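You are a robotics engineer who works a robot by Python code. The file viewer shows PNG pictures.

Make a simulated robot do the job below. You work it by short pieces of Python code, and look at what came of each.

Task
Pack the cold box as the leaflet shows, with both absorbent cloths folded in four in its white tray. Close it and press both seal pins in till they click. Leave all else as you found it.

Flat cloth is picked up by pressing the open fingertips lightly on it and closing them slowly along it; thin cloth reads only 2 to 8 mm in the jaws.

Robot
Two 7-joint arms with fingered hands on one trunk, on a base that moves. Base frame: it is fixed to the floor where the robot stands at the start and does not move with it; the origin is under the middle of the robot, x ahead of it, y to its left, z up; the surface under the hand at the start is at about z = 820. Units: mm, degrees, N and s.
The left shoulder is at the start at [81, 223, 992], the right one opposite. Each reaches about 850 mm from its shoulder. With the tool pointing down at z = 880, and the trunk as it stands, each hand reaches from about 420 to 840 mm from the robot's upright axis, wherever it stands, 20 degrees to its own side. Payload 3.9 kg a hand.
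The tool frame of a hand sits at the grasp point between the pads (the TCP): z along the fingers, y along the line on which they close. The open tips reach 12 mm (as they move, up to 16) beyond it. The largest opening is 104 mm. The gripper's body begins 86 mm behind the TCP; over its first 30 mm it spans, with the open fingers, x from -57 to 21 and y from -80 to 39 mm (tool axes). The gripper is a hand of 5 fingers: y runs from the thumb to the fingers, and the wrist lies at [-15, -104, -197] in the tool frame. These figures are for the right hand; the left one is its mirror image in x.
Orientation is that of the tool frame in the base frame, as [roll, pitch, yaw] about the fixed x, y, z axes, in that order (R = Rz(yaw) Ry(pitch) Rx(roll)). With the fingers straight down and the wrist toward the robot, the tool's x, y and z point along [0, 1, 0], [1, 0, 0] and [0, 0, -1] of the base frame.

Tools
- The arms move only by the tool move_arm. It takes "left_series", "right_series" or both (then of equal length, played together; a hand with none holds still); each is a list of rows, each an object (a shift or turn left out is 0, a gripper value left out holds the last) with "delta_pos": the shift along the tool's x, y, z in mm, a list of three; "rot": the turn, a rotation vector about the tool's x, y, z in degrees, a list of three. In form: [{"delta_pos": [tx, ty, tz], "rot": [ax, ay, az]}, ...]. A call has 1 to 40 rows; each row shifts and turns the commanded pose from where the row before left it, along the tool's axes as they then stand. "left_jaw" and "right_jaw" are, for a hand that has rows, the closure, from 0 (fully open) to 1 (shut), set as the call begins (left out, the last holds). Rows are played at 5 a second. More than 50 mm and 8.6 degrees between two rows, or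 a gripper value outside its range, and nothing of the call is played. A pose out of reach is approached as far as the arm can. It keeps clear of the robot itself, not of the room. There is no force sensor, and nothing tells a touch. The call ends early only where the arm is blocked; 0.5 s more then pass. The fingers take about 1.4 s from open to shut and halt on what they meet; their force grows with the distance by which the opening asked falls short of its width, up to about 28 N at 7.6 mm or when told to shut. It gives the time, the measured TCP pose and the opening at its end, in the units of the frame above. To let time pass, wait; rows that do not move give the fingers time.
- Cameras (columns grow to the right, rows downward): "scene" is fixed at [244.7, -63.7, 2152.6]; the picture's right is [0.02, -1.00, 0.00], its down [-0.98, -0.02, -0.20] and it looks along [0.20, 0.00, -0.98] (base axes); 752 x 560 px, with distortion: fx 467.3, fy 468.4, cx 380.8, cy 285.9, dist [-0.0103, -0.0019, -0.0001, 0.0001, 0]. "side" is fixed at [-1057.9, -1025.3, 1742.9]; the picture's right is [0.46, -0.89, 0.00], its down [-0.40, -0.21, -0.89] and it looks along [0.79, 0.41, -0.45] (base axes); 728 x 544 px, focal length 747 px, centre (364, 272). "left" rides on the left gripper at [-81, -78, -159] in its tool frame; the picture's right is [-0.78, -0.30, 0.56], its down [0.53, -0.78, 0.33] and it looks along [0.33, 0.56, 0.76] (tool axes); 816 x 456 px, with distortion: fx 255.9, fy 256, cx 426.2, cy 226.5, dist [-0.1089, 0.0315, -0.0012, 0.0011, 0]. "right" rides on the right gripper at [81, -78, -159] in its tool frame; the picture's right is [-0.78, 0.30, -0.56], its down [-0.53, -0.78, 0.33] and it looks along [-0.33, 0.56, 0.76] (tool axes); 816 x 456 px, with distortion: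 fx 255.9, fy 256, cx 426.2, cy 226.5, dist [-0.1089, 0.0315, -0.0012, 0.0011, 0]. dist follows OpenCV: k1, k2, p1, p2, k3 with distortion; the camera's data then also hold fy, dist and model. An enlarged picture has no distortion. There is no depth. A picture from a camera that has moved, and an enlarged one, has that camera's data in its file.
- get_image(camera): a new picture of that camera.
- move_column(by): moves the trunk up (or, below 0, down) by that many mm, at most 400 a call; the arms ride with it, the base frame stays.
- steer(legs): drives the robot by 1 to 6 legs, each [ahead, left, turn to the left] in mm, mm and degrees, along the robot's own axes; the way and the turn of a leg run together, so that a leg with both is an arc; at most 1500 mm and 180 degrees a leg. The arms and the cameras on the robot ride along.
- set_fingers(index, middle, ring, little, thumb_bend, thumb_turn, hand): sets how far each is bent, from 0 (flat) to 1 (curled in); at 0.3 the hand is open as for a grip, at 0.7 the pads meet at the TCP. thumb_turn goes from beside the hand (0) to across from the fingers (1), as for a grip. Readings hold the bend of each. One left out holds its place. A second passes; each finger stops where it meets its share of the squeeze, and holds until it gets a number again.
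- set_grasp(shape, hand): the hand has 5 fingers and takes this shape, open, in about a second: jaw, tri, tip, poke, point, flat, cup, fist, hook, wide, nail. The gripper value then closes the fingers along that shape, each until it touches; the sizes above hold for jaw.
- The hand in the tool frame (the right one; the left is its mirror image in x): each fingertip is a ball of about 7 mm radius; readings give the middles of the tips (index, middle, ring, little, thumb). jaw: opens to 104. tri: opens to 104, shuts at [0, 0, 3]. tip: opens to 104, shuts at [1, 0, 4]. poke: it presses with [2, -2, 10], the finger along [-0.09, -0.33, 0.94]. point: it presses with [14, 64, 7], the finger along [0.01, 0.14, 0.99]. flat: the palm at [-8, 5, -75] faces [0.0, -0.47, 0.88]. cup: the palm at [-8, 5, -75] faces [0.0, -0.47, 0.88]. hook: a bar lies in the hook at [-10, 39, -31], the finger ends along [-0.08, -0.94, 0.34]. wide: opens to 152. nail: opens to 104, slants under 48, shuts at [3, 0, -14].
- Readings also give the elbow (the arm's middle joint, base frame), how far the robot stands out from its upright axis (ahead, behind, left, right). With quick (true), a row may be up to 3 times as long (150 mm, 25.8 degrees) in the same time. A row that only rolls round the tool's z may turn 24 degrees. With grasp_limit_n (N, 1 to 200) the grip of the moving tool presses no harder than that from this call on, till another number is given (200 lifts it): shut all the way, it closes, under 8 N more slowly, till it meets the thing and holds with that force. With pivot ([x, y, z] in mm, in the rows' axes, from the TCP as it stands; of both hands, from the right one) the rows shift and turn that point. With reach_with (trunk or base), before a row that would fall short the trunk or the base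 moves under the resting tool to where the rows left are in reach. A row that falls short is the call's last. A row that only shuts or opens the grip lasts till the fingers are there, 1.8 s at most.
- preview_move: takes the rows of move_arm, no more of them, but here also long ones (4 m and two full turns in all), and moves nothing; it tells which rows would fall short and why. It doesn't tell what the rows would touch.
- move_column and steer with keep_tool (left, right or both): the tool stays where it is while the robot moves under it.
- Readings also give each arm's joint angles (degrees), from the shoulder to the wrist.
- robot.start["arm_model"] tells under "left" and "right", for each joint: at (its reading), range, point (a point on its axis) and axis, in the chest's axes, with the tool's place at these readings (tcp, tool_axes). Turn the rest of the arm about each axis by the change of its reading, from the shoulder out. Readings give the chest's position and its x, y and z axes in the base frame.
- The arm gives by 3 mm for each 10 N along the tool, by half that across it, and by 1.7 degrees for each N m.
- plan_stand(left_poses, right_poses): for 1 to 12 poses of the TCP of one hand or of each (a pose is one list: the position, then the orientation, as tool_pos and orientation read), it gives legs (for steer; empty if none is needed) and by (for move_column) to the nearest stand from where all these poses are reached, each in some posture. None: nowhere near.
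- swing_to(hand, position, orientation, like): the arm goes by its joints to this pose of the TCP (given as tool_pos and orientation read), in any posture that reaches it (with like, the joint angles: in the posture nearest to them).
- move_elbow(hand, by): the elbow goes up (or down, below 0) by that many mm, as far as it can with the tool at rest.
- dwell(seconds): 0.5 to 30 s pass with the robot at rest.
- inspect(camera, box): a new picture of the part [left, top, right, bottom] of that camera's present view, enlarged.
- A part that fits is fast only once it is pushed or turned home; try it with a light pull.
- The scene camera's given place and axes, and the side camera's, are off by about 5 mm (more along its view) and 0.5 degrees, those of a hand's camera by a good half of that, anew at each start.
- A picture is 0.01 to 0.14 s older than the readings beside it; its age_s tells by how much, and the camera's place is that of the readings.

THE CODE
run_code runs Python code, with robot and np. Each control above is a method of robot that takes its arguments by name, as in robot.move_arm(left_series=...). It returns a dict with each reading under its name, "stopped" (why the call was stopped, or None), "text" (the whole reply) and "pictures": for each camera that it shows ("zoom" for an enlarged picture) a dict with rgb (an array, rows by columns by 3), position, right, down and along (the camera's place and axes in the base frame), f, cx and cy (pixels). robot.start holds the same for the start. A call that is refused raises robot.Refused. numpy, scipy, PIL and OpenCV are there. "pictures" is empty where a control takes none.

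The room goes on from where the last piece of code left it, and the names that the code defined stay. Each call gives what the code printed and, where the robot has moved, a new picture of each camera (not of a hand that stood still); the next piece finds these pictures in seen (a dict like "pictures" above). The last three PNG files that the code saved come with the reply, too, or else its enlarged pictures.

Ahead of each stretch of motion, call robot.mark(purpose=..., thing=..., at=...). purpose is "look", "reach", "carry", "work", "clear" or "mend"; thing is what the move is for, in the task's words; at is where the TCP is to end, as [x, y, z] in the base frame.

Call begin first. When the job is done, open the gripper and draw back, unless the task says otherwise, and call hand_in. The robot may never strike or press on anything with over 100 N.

Request:
begin()

```text
The code runs in /workdir/runs/start0.
clock: 0.0
left_tool_pos: [587.6, 43.1, 983.2]
left_orientation: [-179.9, -0.1, 90.0]
left_grip_width: 103.6
left_shape: jaw
left_bend: [0.3, 0.3, 0.3, 0.3, 0.3, 0.97]
left_fingertips: [[-6.0, 58.4, 3.0], [11.1, 59.5, 3.6], [27.8, 60.4, -0.4], [43.5, 56.9, -18.9], [0.2, -57.9, 2.4]]
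left_joint angles: [99.6, 11.1, -46.4, 90.6, 44.0, -115.3, 52.1]
left_elbow: [405.0, 272.0, 979.0]
right_tool_pos: [311.9, -396.3, 1055.1]
right_orientation: [-180.0, -0.1, 90.0]
right_grip_width: 103.6
right_shape: jaw
right_bend: [0.3, 0.3, 0.3, 0.3, 0.3, 0.97]
right_fingertips: [[5.5, 56.8, 2.8], [-10.7, 59.0, 3.4], [-27.8, 58.3, 0.0], [-42.7, 57.5, -18.7], [-0.5, -58.6, 2.2]]
right_joint angles: [22.2, 90.3, 56.7, 121.3, 105.3, -113.0, 34.6]
right_elbow: [89.0, -551.0, 1012.0]
trunk travel left (down, up): [-125.0, 266.0]
robot x, y, heading: [1.2, -1.5, -0.0]
stands out: [660.0, 440.0, 340.0, 620.0]
chest position: [44.0, -1.8, 1001.6]
chest axes: [[0.9681, 0.0005, -0.2505], [0.0, 1.0, 0.0018], [0.2505, -0.0018, 0.9681]]
at 0 s; pictures: scene, right, left, side
```

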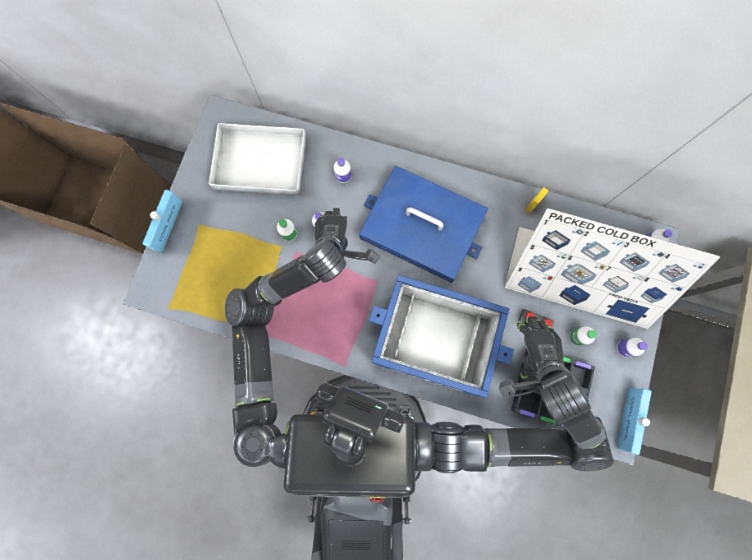

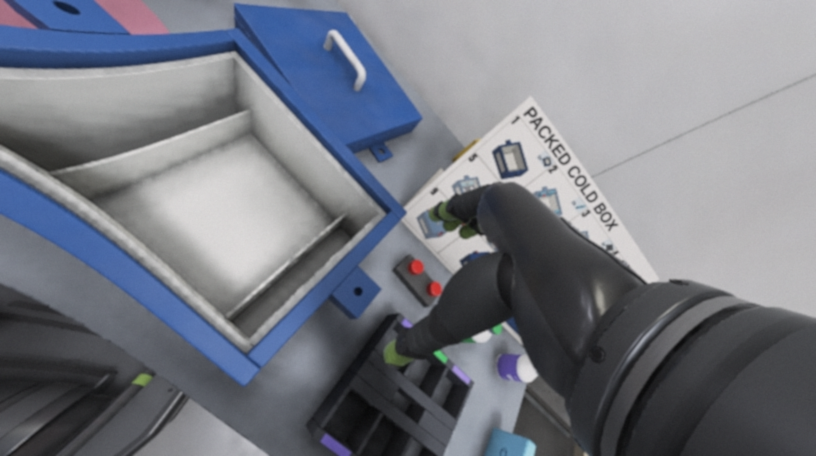

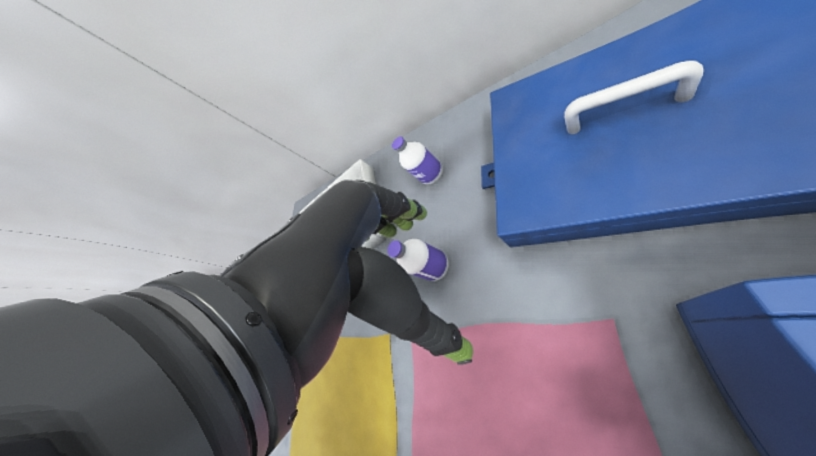

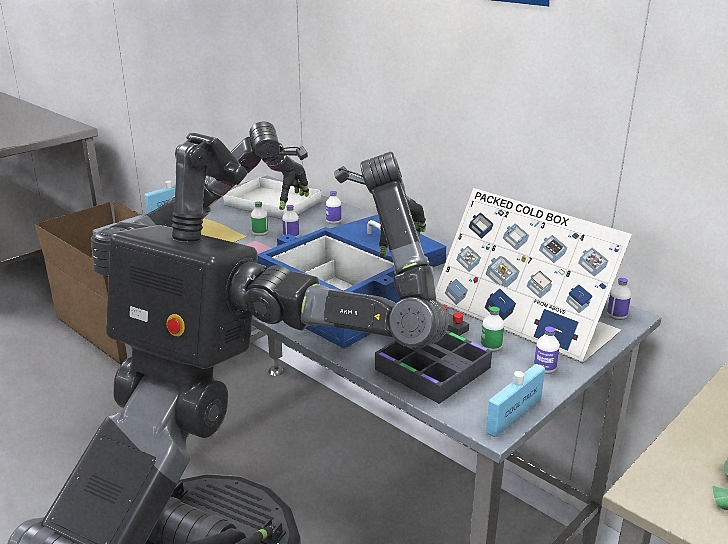

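```python
from PIL import Image
import cv2
def save(p,name):
    Image.fromarray(p['rgb']).save(name)
r=robot.inspect(camera='side',box=[430,180,640,370]); save(r['pictures']['zoom'],'a.png'); print(r['text'])
r=robot.inspect(camera='scene',box=[495,195,725,335]); save(r['pictures']['zoom'],'b.png'); print(r['text'])
print(robot.start.keys())
print(robot.start['arm_model'])
```

```text
2.86 times; it has an f, cx and cy of its own
3.24 times; it has an f, cx and cy of its own
dict_keys(['stopped', 'text', 'clock', 'left_tool_pos', 'left_orientation', 'left_grip_width', 'left_shape', 'left_bend', 'left_fingertips', 'left_joint angles', 'left_elbow', 'right_tool_pos', 'right_orientation', 'right_grip_width', 'right_shape', 'right_bend', 'right_fingertips', 'right_joint angles', 'right_elbow', 'trunk travel left (down, up)', 'robot x, y, heading', 'stands out', 'chest position', 'chest axes', 'pictures', 'arm_model'])
{'left': {'at': [99.62, 11.09, -46.42, 90.55, 44.03, -115.26, 52.06], 'range': [[-66.0, 170.0], [-23.0, 147.0], [-147.0, 147.0], [2.0, 144.0], [-164.0, 164.0], [-115.0, 115.0], [-172.0, 172.0]], 'point': [[38.1, 155.3, 0.0], [38.2, 224.8, -0.1], [133.2, 243.7, 16.2], [355.5, 273.6, 68.2], [375.9, 208.5, 139.6], [378.2, 62.1, 284.1], [421.3, 62.0, 249.9]], 'axis': [[-0.0005, -1.0, 0.0018], [-0.1689, 0.0018, 0.9856], [-0.9673, -0.1922, -0.1654], [0.2527, -0.6778, -0.6905], [-0.0112, 0.7115, -0.7026], [-0.4908, -0.6161, -0.6161], [-0.7831, 0.0019, 0.6219]], 'slides': [False, False, False, False, False, False, False], 'tcp': [528.9, 46.7, 119.4], 'tool_axes': [[0.0005, 1.0, -0.0024], [0.9679, 0.0001, 0.2512], [0.2512, -0.0025, -0.9679]]}, 'right': {'at': [22.18, 90.34, 56.69, 121.27, 105.3, -112.99, 34.62], 'range': [[-66.0, 170.0], [-23.0, 147.0], [-147.0, 147.0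], [2.0, 144.0], [-164.0, 164.0], [-115.0, 115.0], [-172.0, 172.0]], 'point': [[38.0, -151.7, 0.6], [38.0, -221.3, 0.7], [37.7, -319.5, 1.4], [40.9, -548.7, 22.7], [58.8, -515.0, 113.8], [92.7, -407.1, 285.5], [135.8, -407.2, 251.4]], 'axis': [[-0.0005, -1.0, 0.0018], [-0.9253, -0.0002, -0.3792], [-0.0027, -1.0, 0.0072], [-0.9815, 0.004, 0.1912], [0.1648, 0.5246, 0.8352], [0.3526, -0.8222, 0.4469], [0.7836, -0.0017, -0.6213]], 'slides': [False, False, False, False, False, False, False], 'tcp': [243.5, -392.5, 120.9], 'tool_axes': [[0.0004, 1.0, -0.0021], [0.9678, 0.0001, 0.2519], [0.2519, -0.0022, -0.9678]]}}
at 0 s; pictures: a.png, b.png
```

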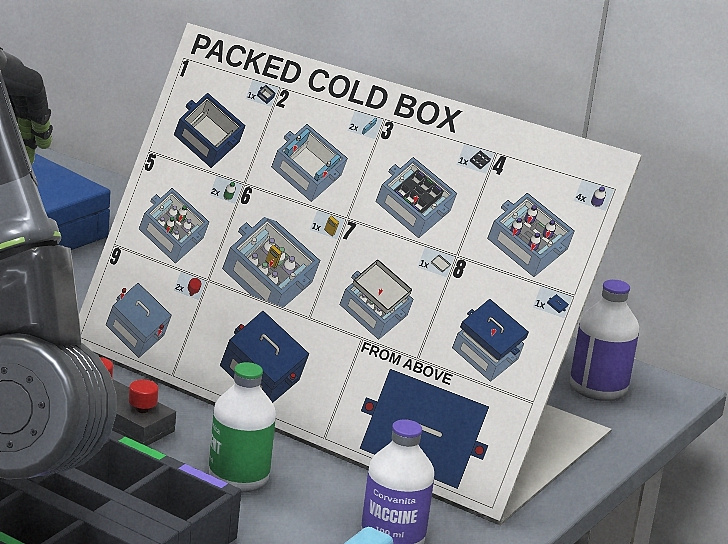

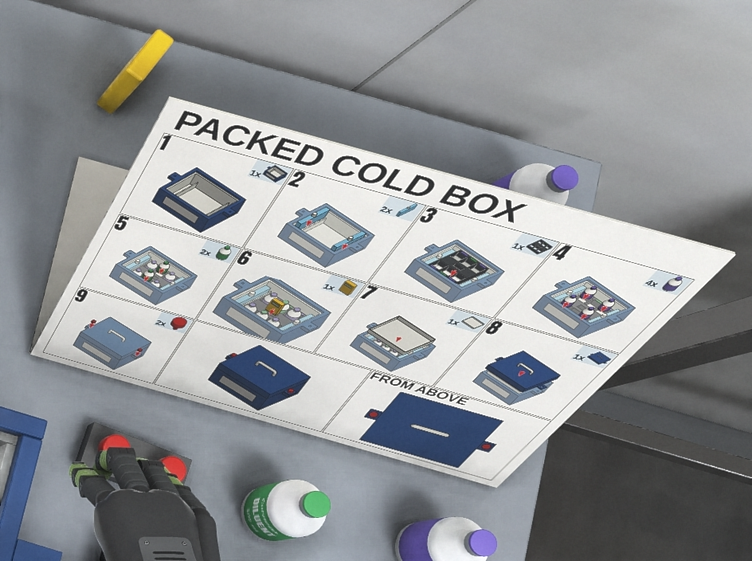

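```python
def zoom(cam,box,name=None):
    r=robot.inspect(camera=cam,box=box); p=r['pictures']['zoom']
    if name: save(p,name)
    return p
zoom('side',[466,195,546,255],'a.png')
zoom('side',[528,210,618,275],'b.png')
zoom('side',[455,232,555,302],'c.png')
```

```text
at 0 s; pictures: a.png, b.png, c.png
```

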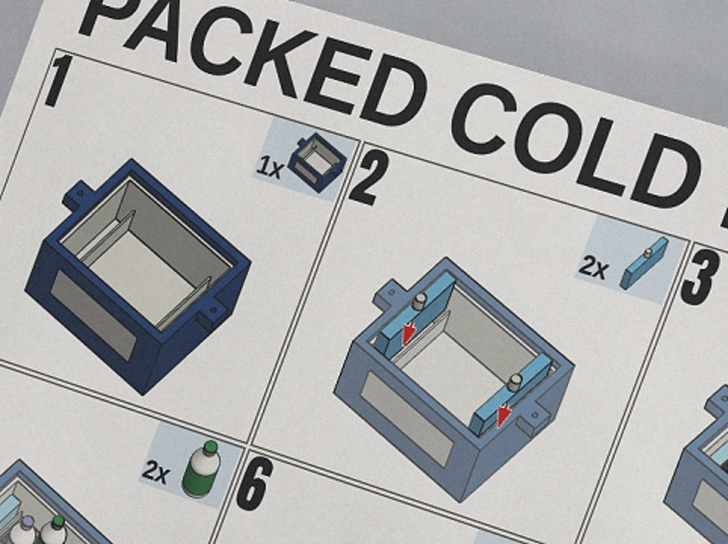

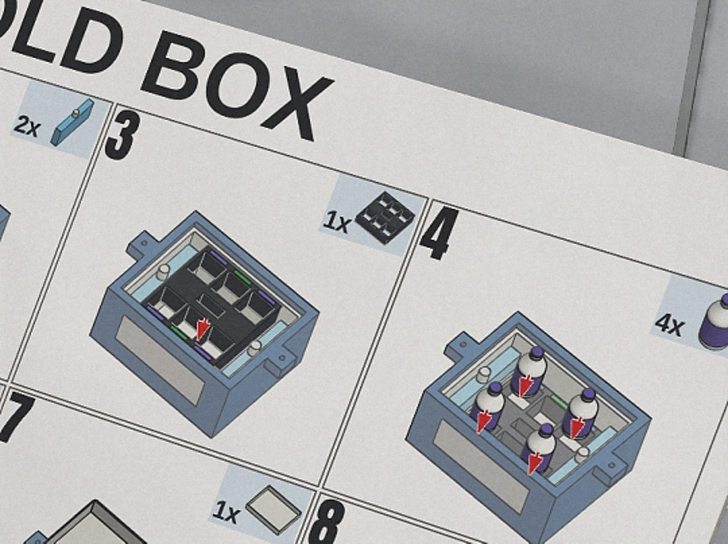

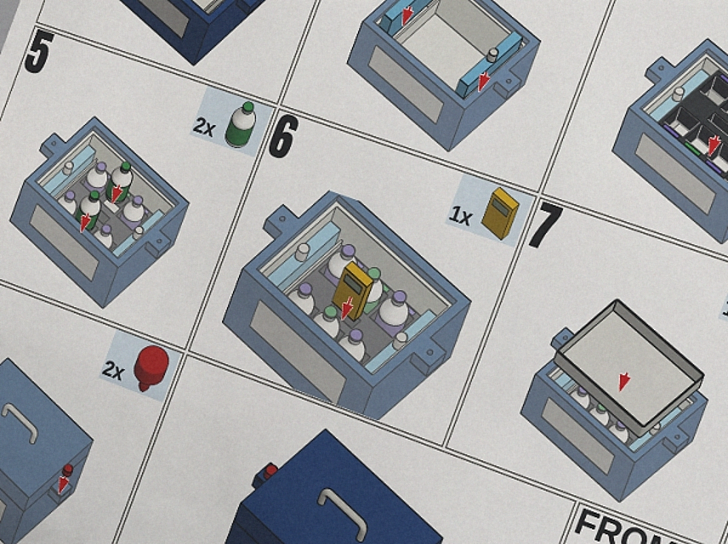

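```python
zoom('scene',[530,228,630,293],'a.png')
zoom('scene',[610,245,710,320],'b.png')
zoom('scene',[515,255,615,325],'c.png')
```

```text
at 0 s; pictures: a.png, b.png, c.png
```

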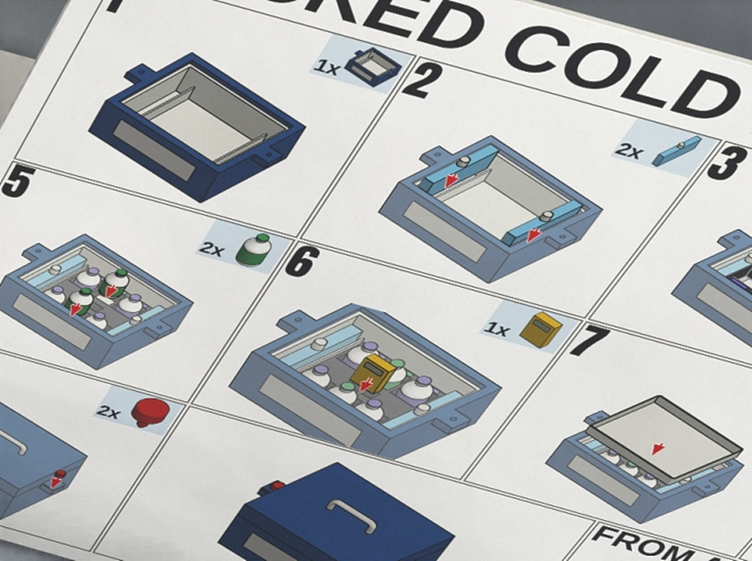

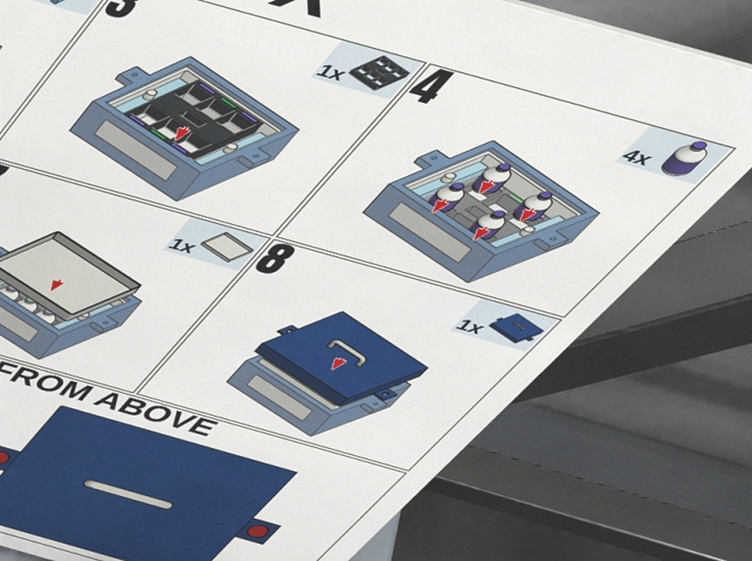

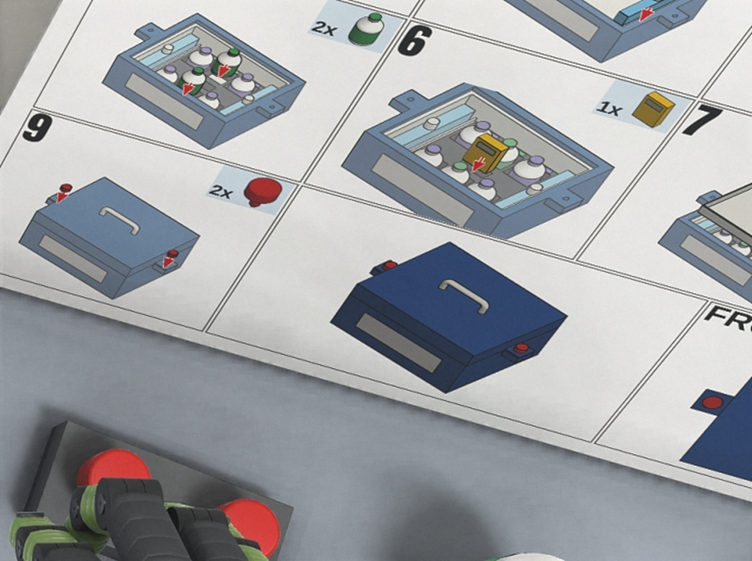

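```python
zoom('scene',[115,90,395,300],'a.png')
zoom('scene',[340,150,560,410],'b.png')
zoom('scene',[490,290,690,480],'c.png')
```

```text
at 0 s; pictures: a.png, b.png, c.png
```

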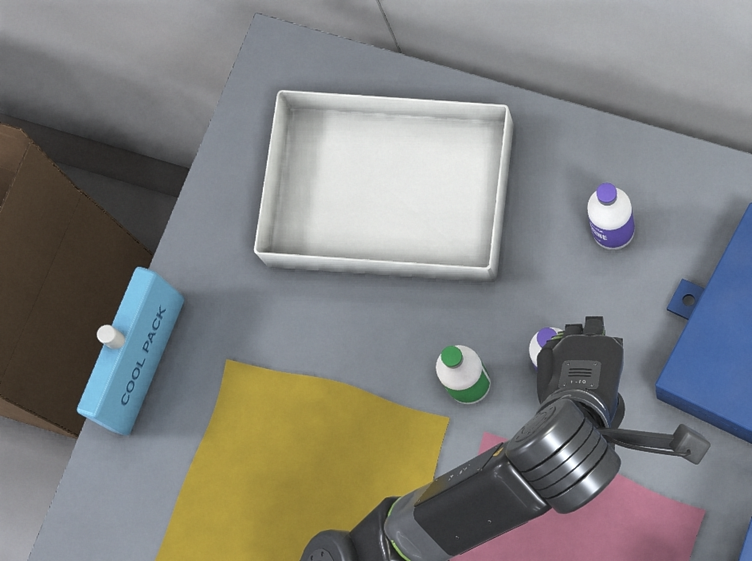

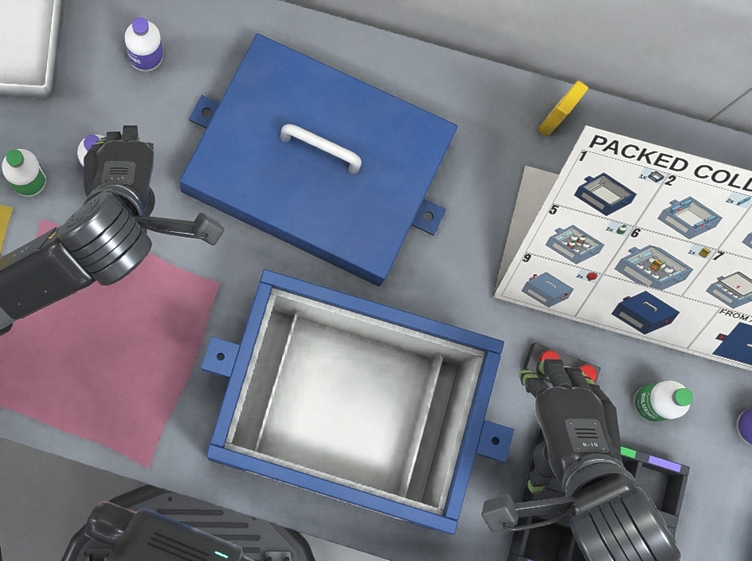

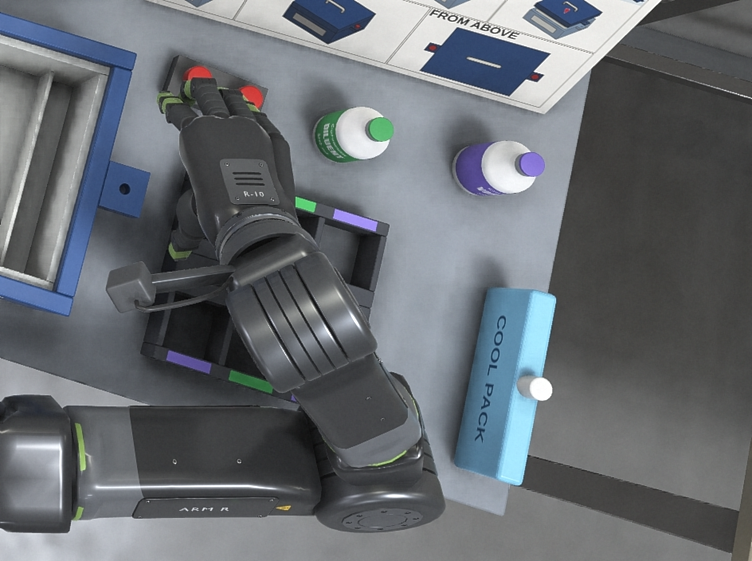

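```python
zoom('side',[130,150,360,290],'a.png')
zoom('side',[240,200,460,360],'b.png')
zoom('side',[360,280,580,445],'c.png')
```

```text
at 0 s; pictures: a.png, b.png, c.png
```

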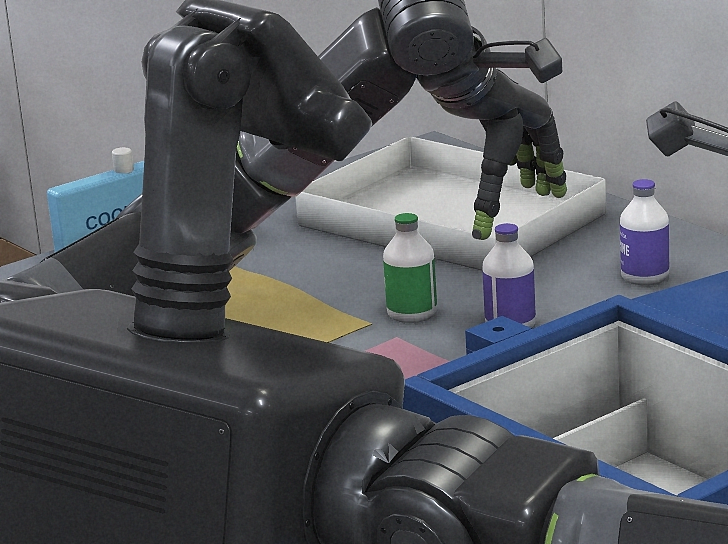

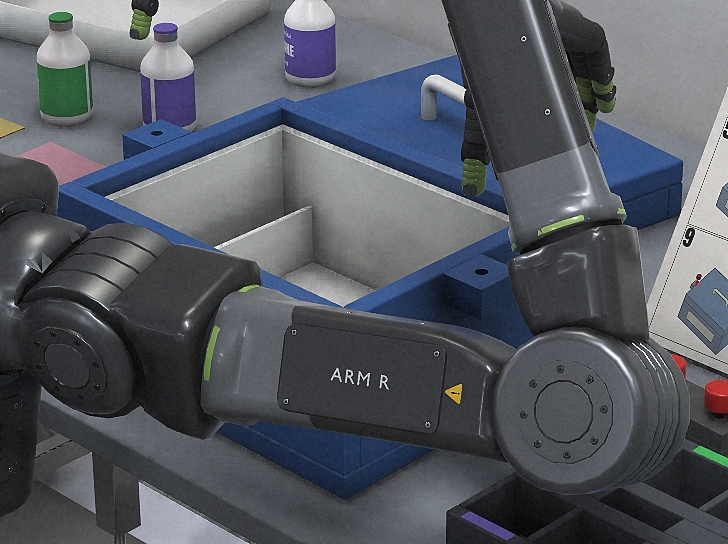

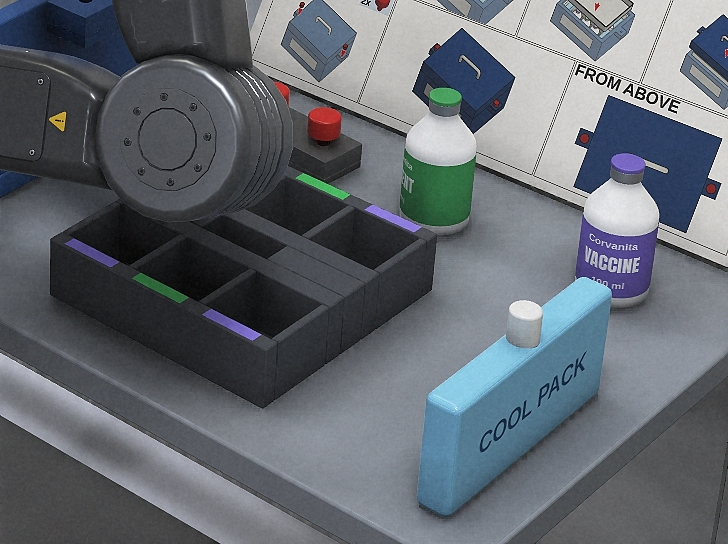

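```python
for k,p in robot.start['pictures'].items():
    print(k,{a:(b if a!='rgb' else b.shape) for a,b in p.items()})
p=zoom('right',[0,0,816,456],'a.png'); print({a:(b if a!='rgb' else b.shape) for a,b in p.items()})
p=zoom('right',[300,230,560,456],'b.png')
p=zoom('left',[330,40,816,400],'c.png')
```

```text
scene {'position': array([ 244.7,  -63.7, 2152.6]), 'right': array([ 0.0181, -0.9998,  0.    ]), 'down': array([-0.9803, -0.0178, -0.1965]), 'along': array([ 0.1965,  0.0036, -0.9805]), 'f': 467.3, 'cx': 380.8, 'cy': 285.9, 'fy': 468.4, 'dist': array([-0.0103, -0.0019, -0.0001,  0.0001,  0.    ]), 'model': 'radial', 'age_s': 0.108, 'rgb': (560, 752, 3)}
right {'position': array([ 234.2, -315. , 1213.5]), 'right': array([ 0.2971, -0.7771,  0.5548]), 'down': array([-0.7769, -0.5345, -0.3328]), 'along': array([ 0.5552, -0.3322, -0.7625]), 'f': 255.9, 'cx': 426.2, 'cy': 226.5, 'fy': 256.0, 'dist': array([-0.1089,  0.0315, -0.0012,  0.0011,  0.    ]), 'model': 'radial', 'age_s': 0.018, 'rgb': (456, 816, 3)}
left {'position': array([ 509.5,  -38. , 1142.1]), 'right': array([-0.2967, -0.7753, -0.5576]), 'down': array([-0.7778,  0.535 , -0.3299]), 'along': array([ 0.5541,  0.3358, -0.7617]), 'f': 255.9, 'cx': 426.2, 'cy': 226.5, 'fy': 256.0, 'dist': array([-0.1089,  0.0315, -0.0012,  0.0011,  0.    ]), 'model': 'radial', 'age_s': 0.035, 'rgb': (456, 816, 3)}
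side {'position': array([-1057.9, -1025.3,  1742.9]), 'right': array([ 0.463 , -0.8863,  0.    ]), 'down': array([-0.3977, -0.2078, -0.8937]), 'along': array([ 0.7921,  0.4138, -0.4487]), 'f': 747.3, 'cx': 364.0, 'cy': 272.0, 'age_s': 0.094, 'rgb': (544, 728, 3)}
{'position': array([ 234.2, -315. , 1213.5]), 'right': array([ 0.2971, -0.7771,  0.5548]), 'down': array([-0.7769, -0.5345, -0.3328]), 'along': array([ 0.5552, -0.3322, -0.7625]), 'f': 235.2, 'cx': 422.0, 'cy': 223.6, 'age_s': 0.018, 'rgb': (453, 816, 3)}
at 0 s; pictures: a.png, b.png, c.png
```

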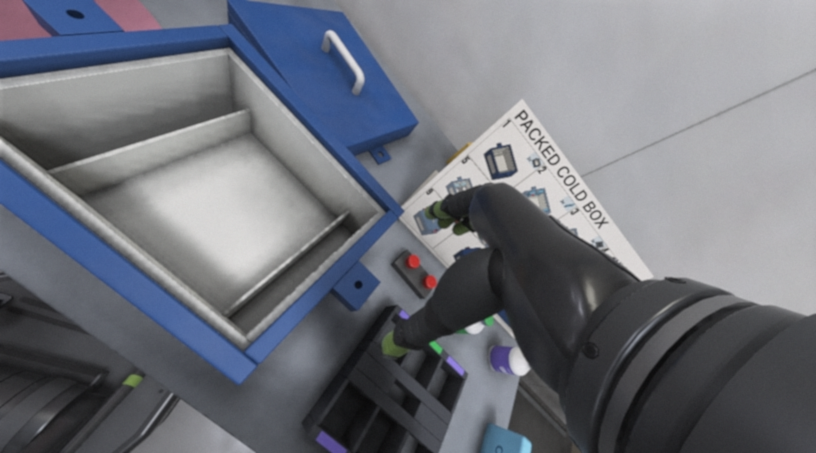

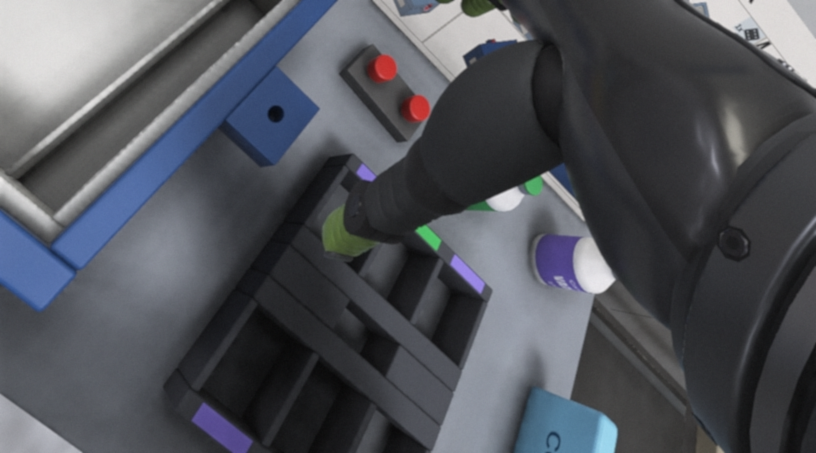

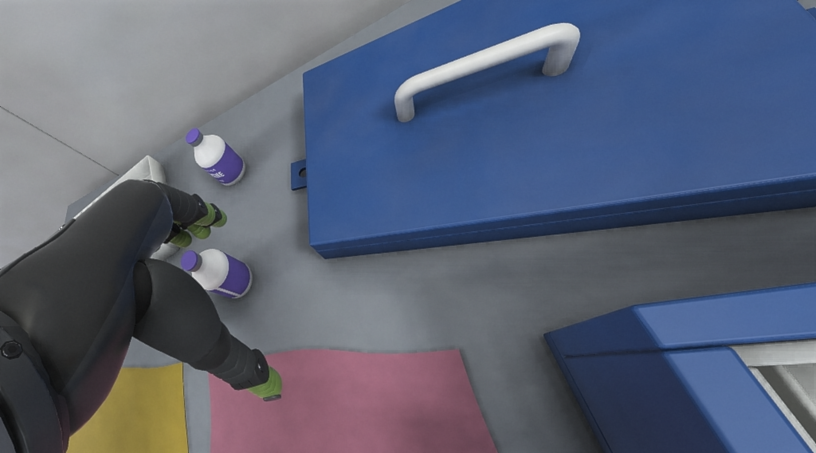

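```python
from scipy.spatial.transform import Rotation as Rot
from scipy.optimize import least_squares
np.set_printoptions(precision=1,suppress=True,linewidth=160)
def camR(p): 
    M=np.array([p['right'],p['down'],p['along']]).T
    U,_,Vt=np.linalg.svd(M); return U@Vt
CORR={}  # name -> (dR(3x3), dt) in base frame for fixed cams
def pose_of(p):
    R=camR(p); c=np.array(p['position'],float)
    n=p.get('name')
    if n in CORR:
        dR,dt=CORR[n]
        if n in('left','right'):   # correction in camera frame
            c=c+R@dt; R=R@dR
        else:
            R=dR@R; c=c+dt
    return R,c
def ray(p,uv):
    uv=np.array(uv,float)
    fy=p.get('fy',p['f'])
    if 'dist' in p and p['dist'] is not None:
        K=np.array([[p['f'],0,p['cx']],[0,fy,p['cy']],[0,0,1]])
        xy=cv2.undistortPointsIter(uv.reshape(1,1,2),K,np.array(p['dist'],float),None,None,(3,100,1e-9)).ravel()
    else: xy=np.array([(uv[0]-p['cx'])/p['f'],(uv[1]-p['cy'])/fy])
    R,c=pose_of(p); d=R@np.array([xy[0],xy[1],1]); return c,d/np.linalg.norm(d)
def onz(p,uv,z):
    c,d=ray(p,uv); return c+d*(z-c[2])/d[2]
def proj(p,X):
    X=np.atleast_2d(np.array(X,float)); R,c=pose_of(p); Y=(X-c)@R
    x=Y[:,0]/Y[:,2]; y=Y[:,1]/Y[:,2]
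    if 'dist' in p and p['dist'] is not None:
        k1,k2,p1,p2,k3=p['dist']; r2=x*x+y*y; s=1+k1*r2+k2*r2*r2+k3*r2**3
        x,y=x*s+2*p1*x*y+p2*(r2+2*x*x), y*s+p1*(r2+2*y*y)+2*p2*x*y
    return np.stack([p['f']*x+p['cx'],p.get('fy',p['f'])*y+p['cy']],1)
def tri(*obs):
    A=np.zeros((3,3));b=np.zeros(3);rs=[]
    for p,uv in obs:
        c,d=ray(p,uv);M=np.eye(3)-np.outer(d,d);A+=M;b+=M@c;rs.append((c,M))
    X=np.linalg.solve(A,b)
    return X,np.array([np.linalg.norm(M@(X-c)) for c,M in rs])
Z={}
def zoom(cam,box,name=None,key=None):
    r=robot.inspect(camera=cam,box=[int(b) for b in box]); p=dict(r['pictures']['zoom']); p['name']=cam
    if name: save(p,name)
    if key: Z[key]=p
    return p
def grid(p,name,step=50):
    im=p['rgb'].copy()
    for x in range(0,im.shape[1],step):
        for y in range(0,im.shape[0],step):
            cv2.drawMarker(im,(x,y),(255,0,255),cv2.MARKER_CROSS,5,1)
    Image.fromarray(im).save(name)
S0={k:dict(p,name=k) for k,p in robot.start['pictures'].items()}
zoom('scene',[360,268,530,400],'a.png','sbox')
zoom('side',[262,215,412,327],'b.png','dbox')
zoom('right',[0,0,420,400],'c.png','rbox')
for k in Z: print(k,Z[k]['rgb'].shape,Z[k]['f'],Z[k]['cx'],Z[k]['cy'])
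```

```text
sbox (561, 752, 3) 1987.9 102.3 75.7
dbox (544, 728, 3) 3627.0 495.0 276.9
rbox (453, 816, 3) 262.4 639.8 255.5
at 0 s; pictures: a.png, b.png, c.png
```

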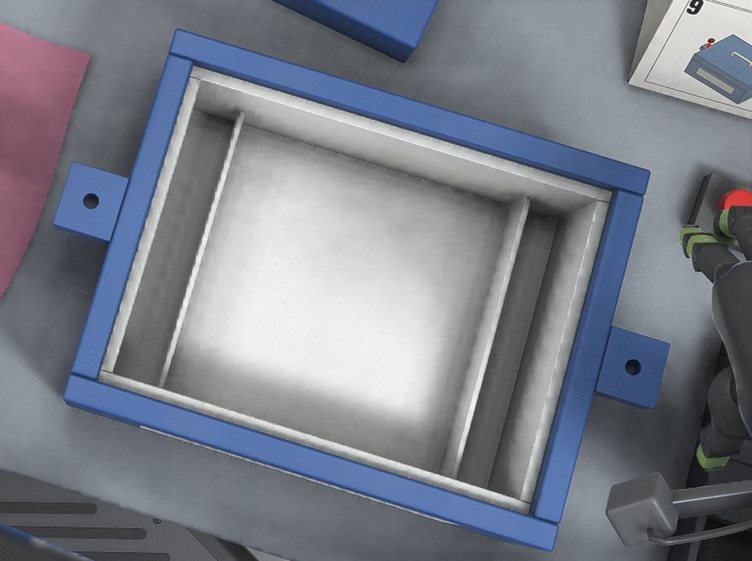

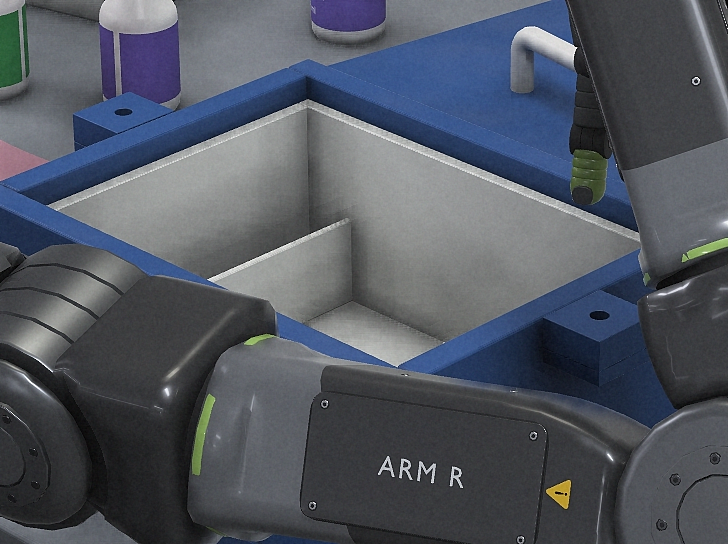

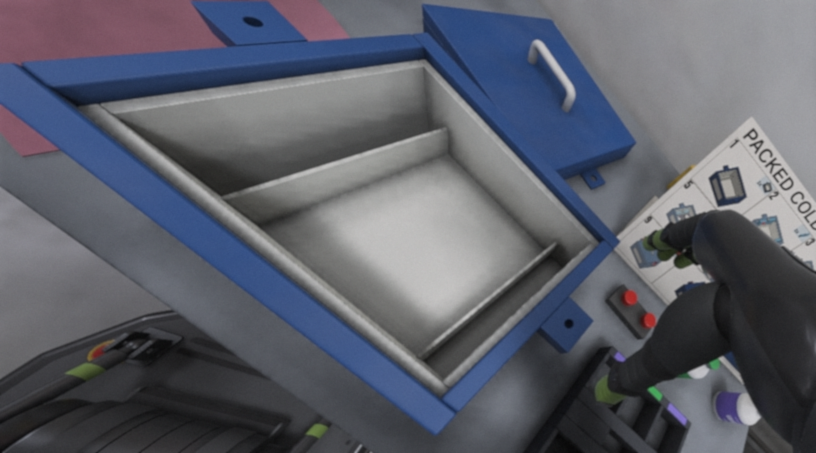

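```python
OBS={
'earL':[('sbox',(91,201)),('dbox',(123,112)),('rbox',(253,22))],
'earR':[('sbox',(632.5,367)),('dbox',(599,315)),('rbox',(569,323))],
'bFL':[('sbox',(176,30)),('dbox',(308,60)),('rbox',(424,33))],
'bFR':[('sbox',(650,171)),('rbox',(619,241))],
'bNR':[('sbox',(553,550)),('rbox',(437,433))],
'dLF':[('sbox',(242,112)),('dbox',(349,219)),('rbox',(447,128))],
'dRF':[('sbox',(527,198)),('rbox',(556,244))],
'dLFb':[('dbox',(353,301)),('rbox',(449,153))],
}
def show():
    for k,o in OBS.items():
        if len(o)>1:
            X,e=tri(*[(Z[a],b) for a,b in o]); print(k,X,e)
show()
zoom('scene',[560,315,680,405],'a.png','sR1')
zoom('side',[470,295,590,385],'b.png','dR1')
zoom('right',[380,240,580,456],'c.png','rR1')
```

```text
earL [401.1 -50.3 958.7] [6.5 8.8 7.2]
earR [ 305.9 -375.   965.8] [6.7 6.4 5.7]
bFL [ 508.1 -100.1  957.9] [6.7 8.3 7.2]
bFR [ 434.  -398.4  939.3] [0.4 0.4]
bNR [ 202.8 -328.8  965.9] [4.2 4.2]
dLF [ 469.9 -147.3  889.6] [6.  8.8 7.7]
dRF [ 427.9 -339.5  851.8] [0.9 0.9]
dLFb [ 456.2 -154.9  851.6] [6.3 6.3]
at 0 s; pictures: a.png, b.png, c.png
```

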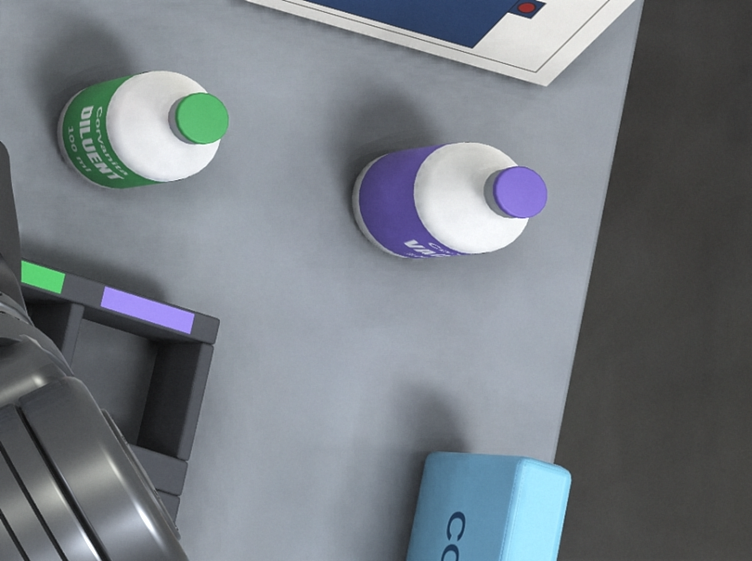

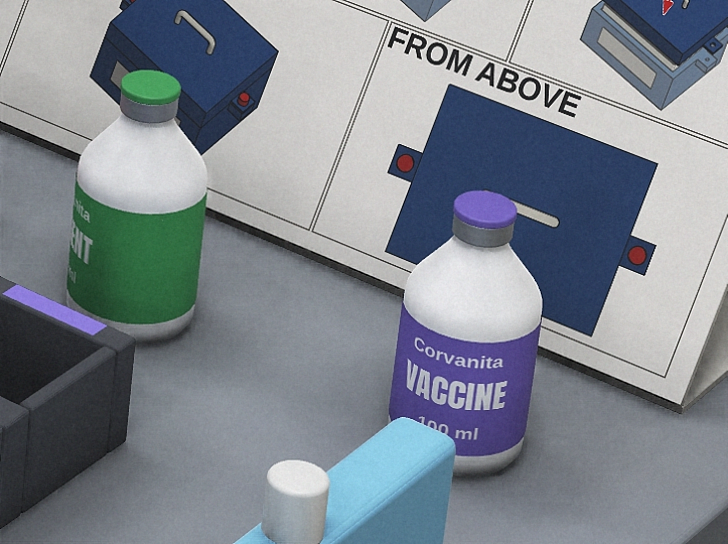

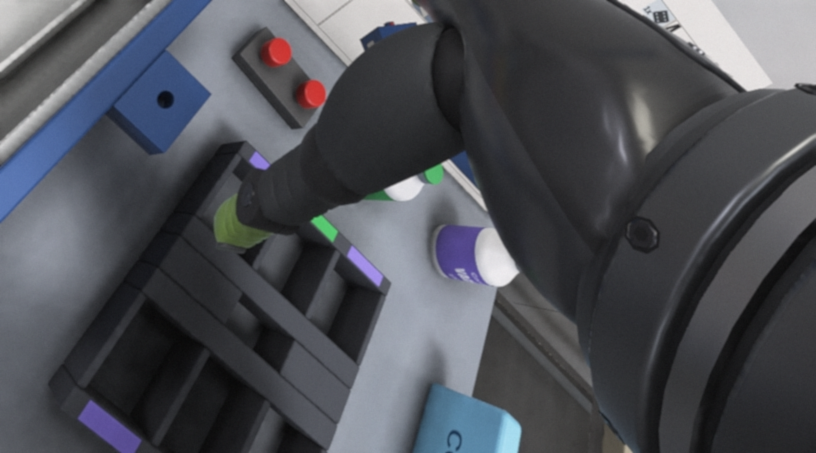

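```python
zoom('scene',[255,145,385,250],'a.png','sL1')
zoom('side',[235,165,355,255],'b.png','dL1')
zoom('left',[360,70,560,300],'c.png','lL1')
```

```text
at 0 s; pictures: a.png, b.png, c.png
```

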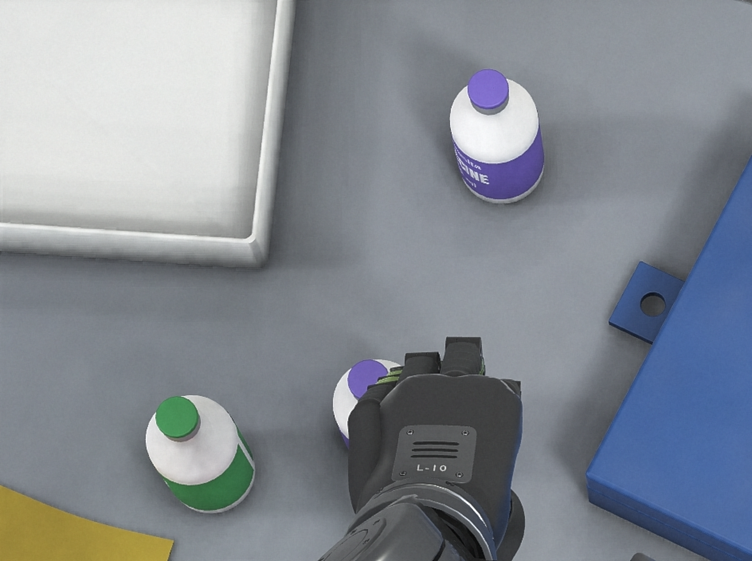

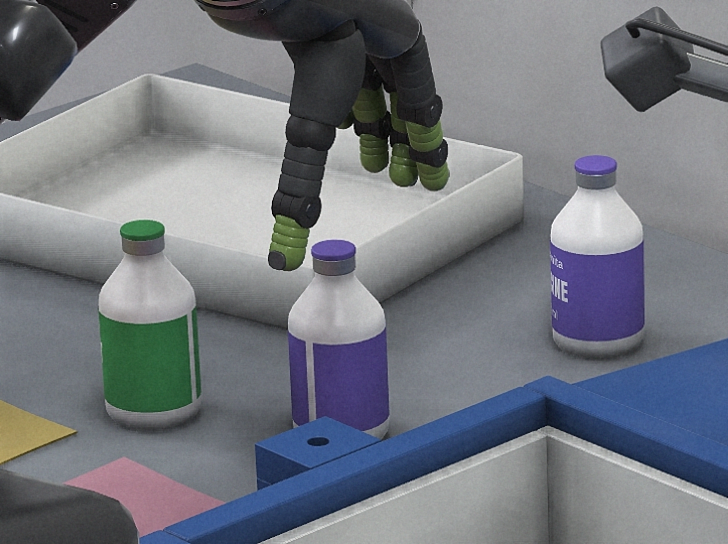

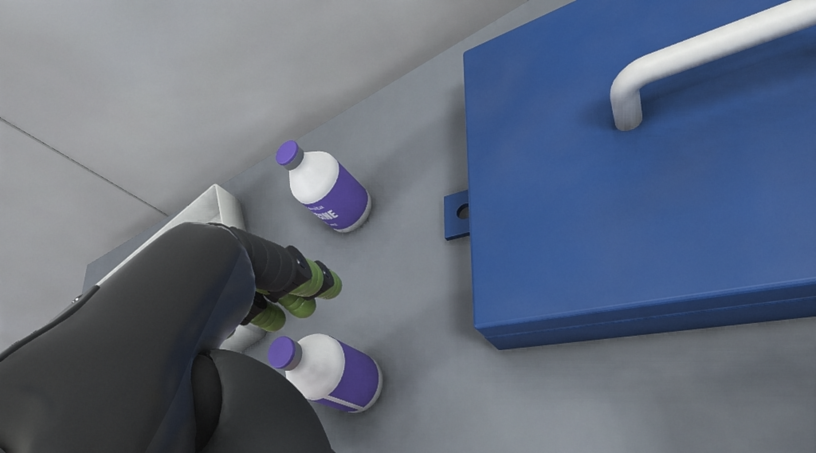

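```python
zoom('scene',[350,160,510,290],'a.png','sLid')
zoom('right',[220,0,560,230],'b.png','rLid')
zoom('left',[470,0,816,330],'c.png','lLid')
```

```text
at 0 s; pictures: a.png, b.png, c.png
```

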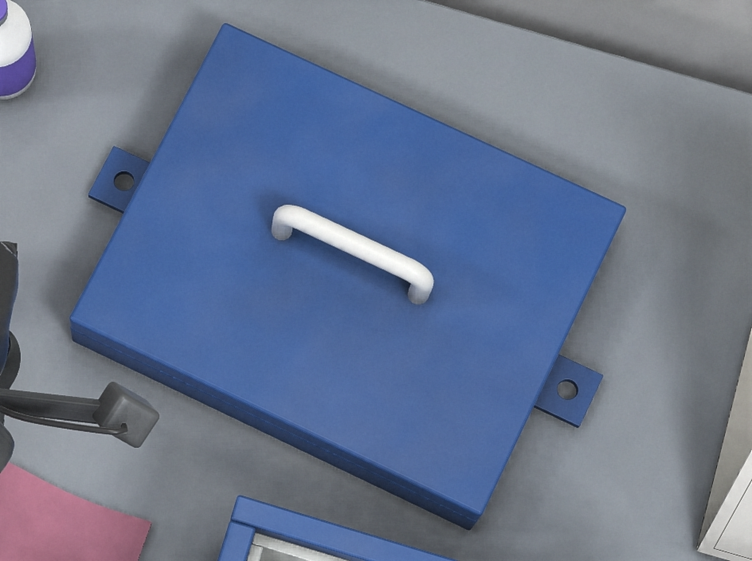

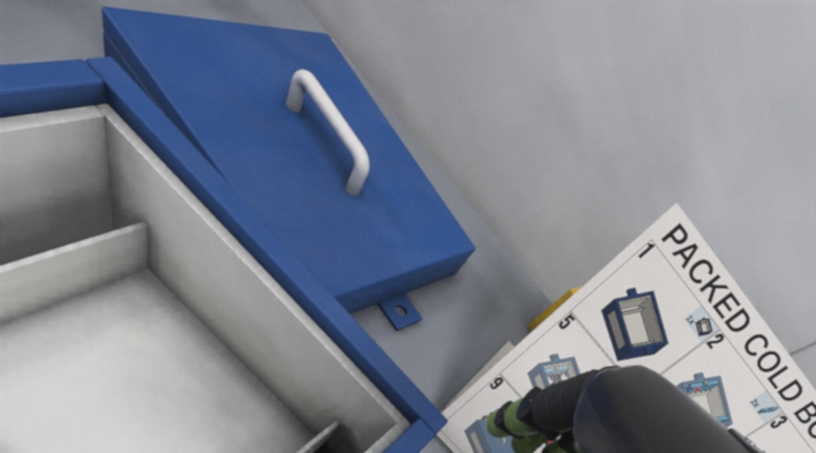

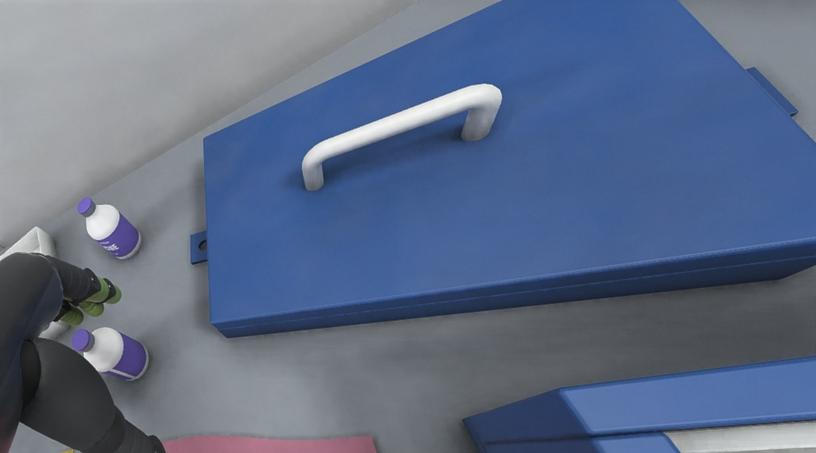

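```python
zoom('scene',[130,110,320,260],'a.png','sL2')
zoom('side',[135,160,275,265],'b.png','dL2')
zoom('scene',[570,375,690,465],'c.png','sR2')
```

```text
at 0 s; pictures: a.png, b.png, c.png
```

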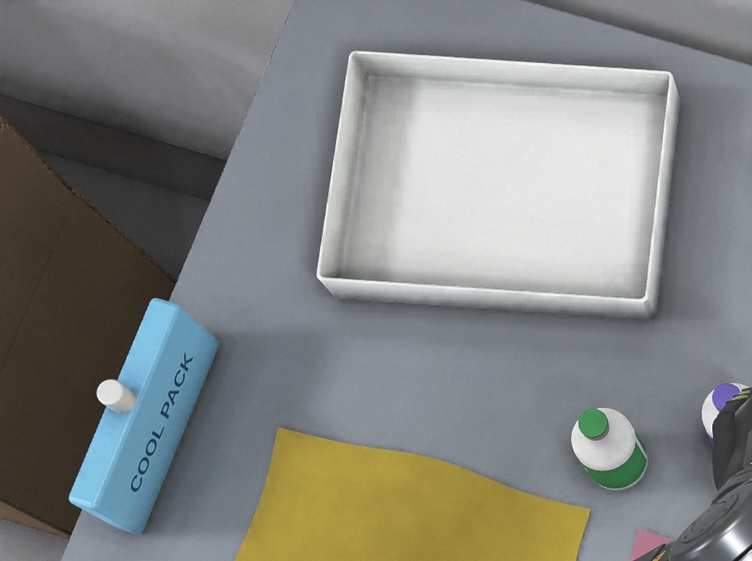

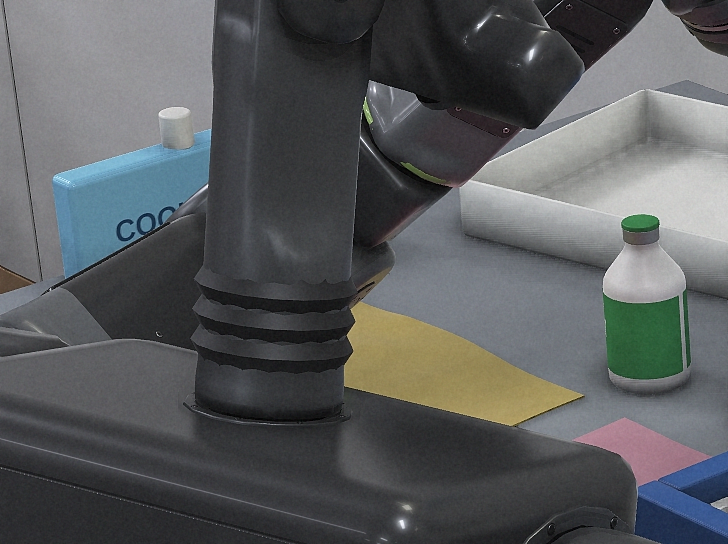

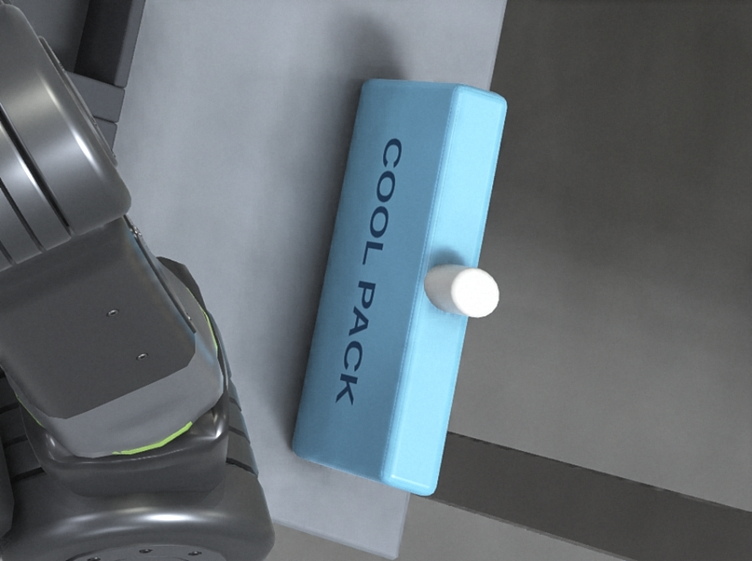

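```python
zoom('side',[455,350,575,440],'a.png','dR2')
zoom('side',[365,305,505,410],'b.png','dRack')
zoom('scene',[495,175,725,345],'c.png','sLeaf')
```

```text
at 0 s; pictures: a.png, b.png, c.png
```

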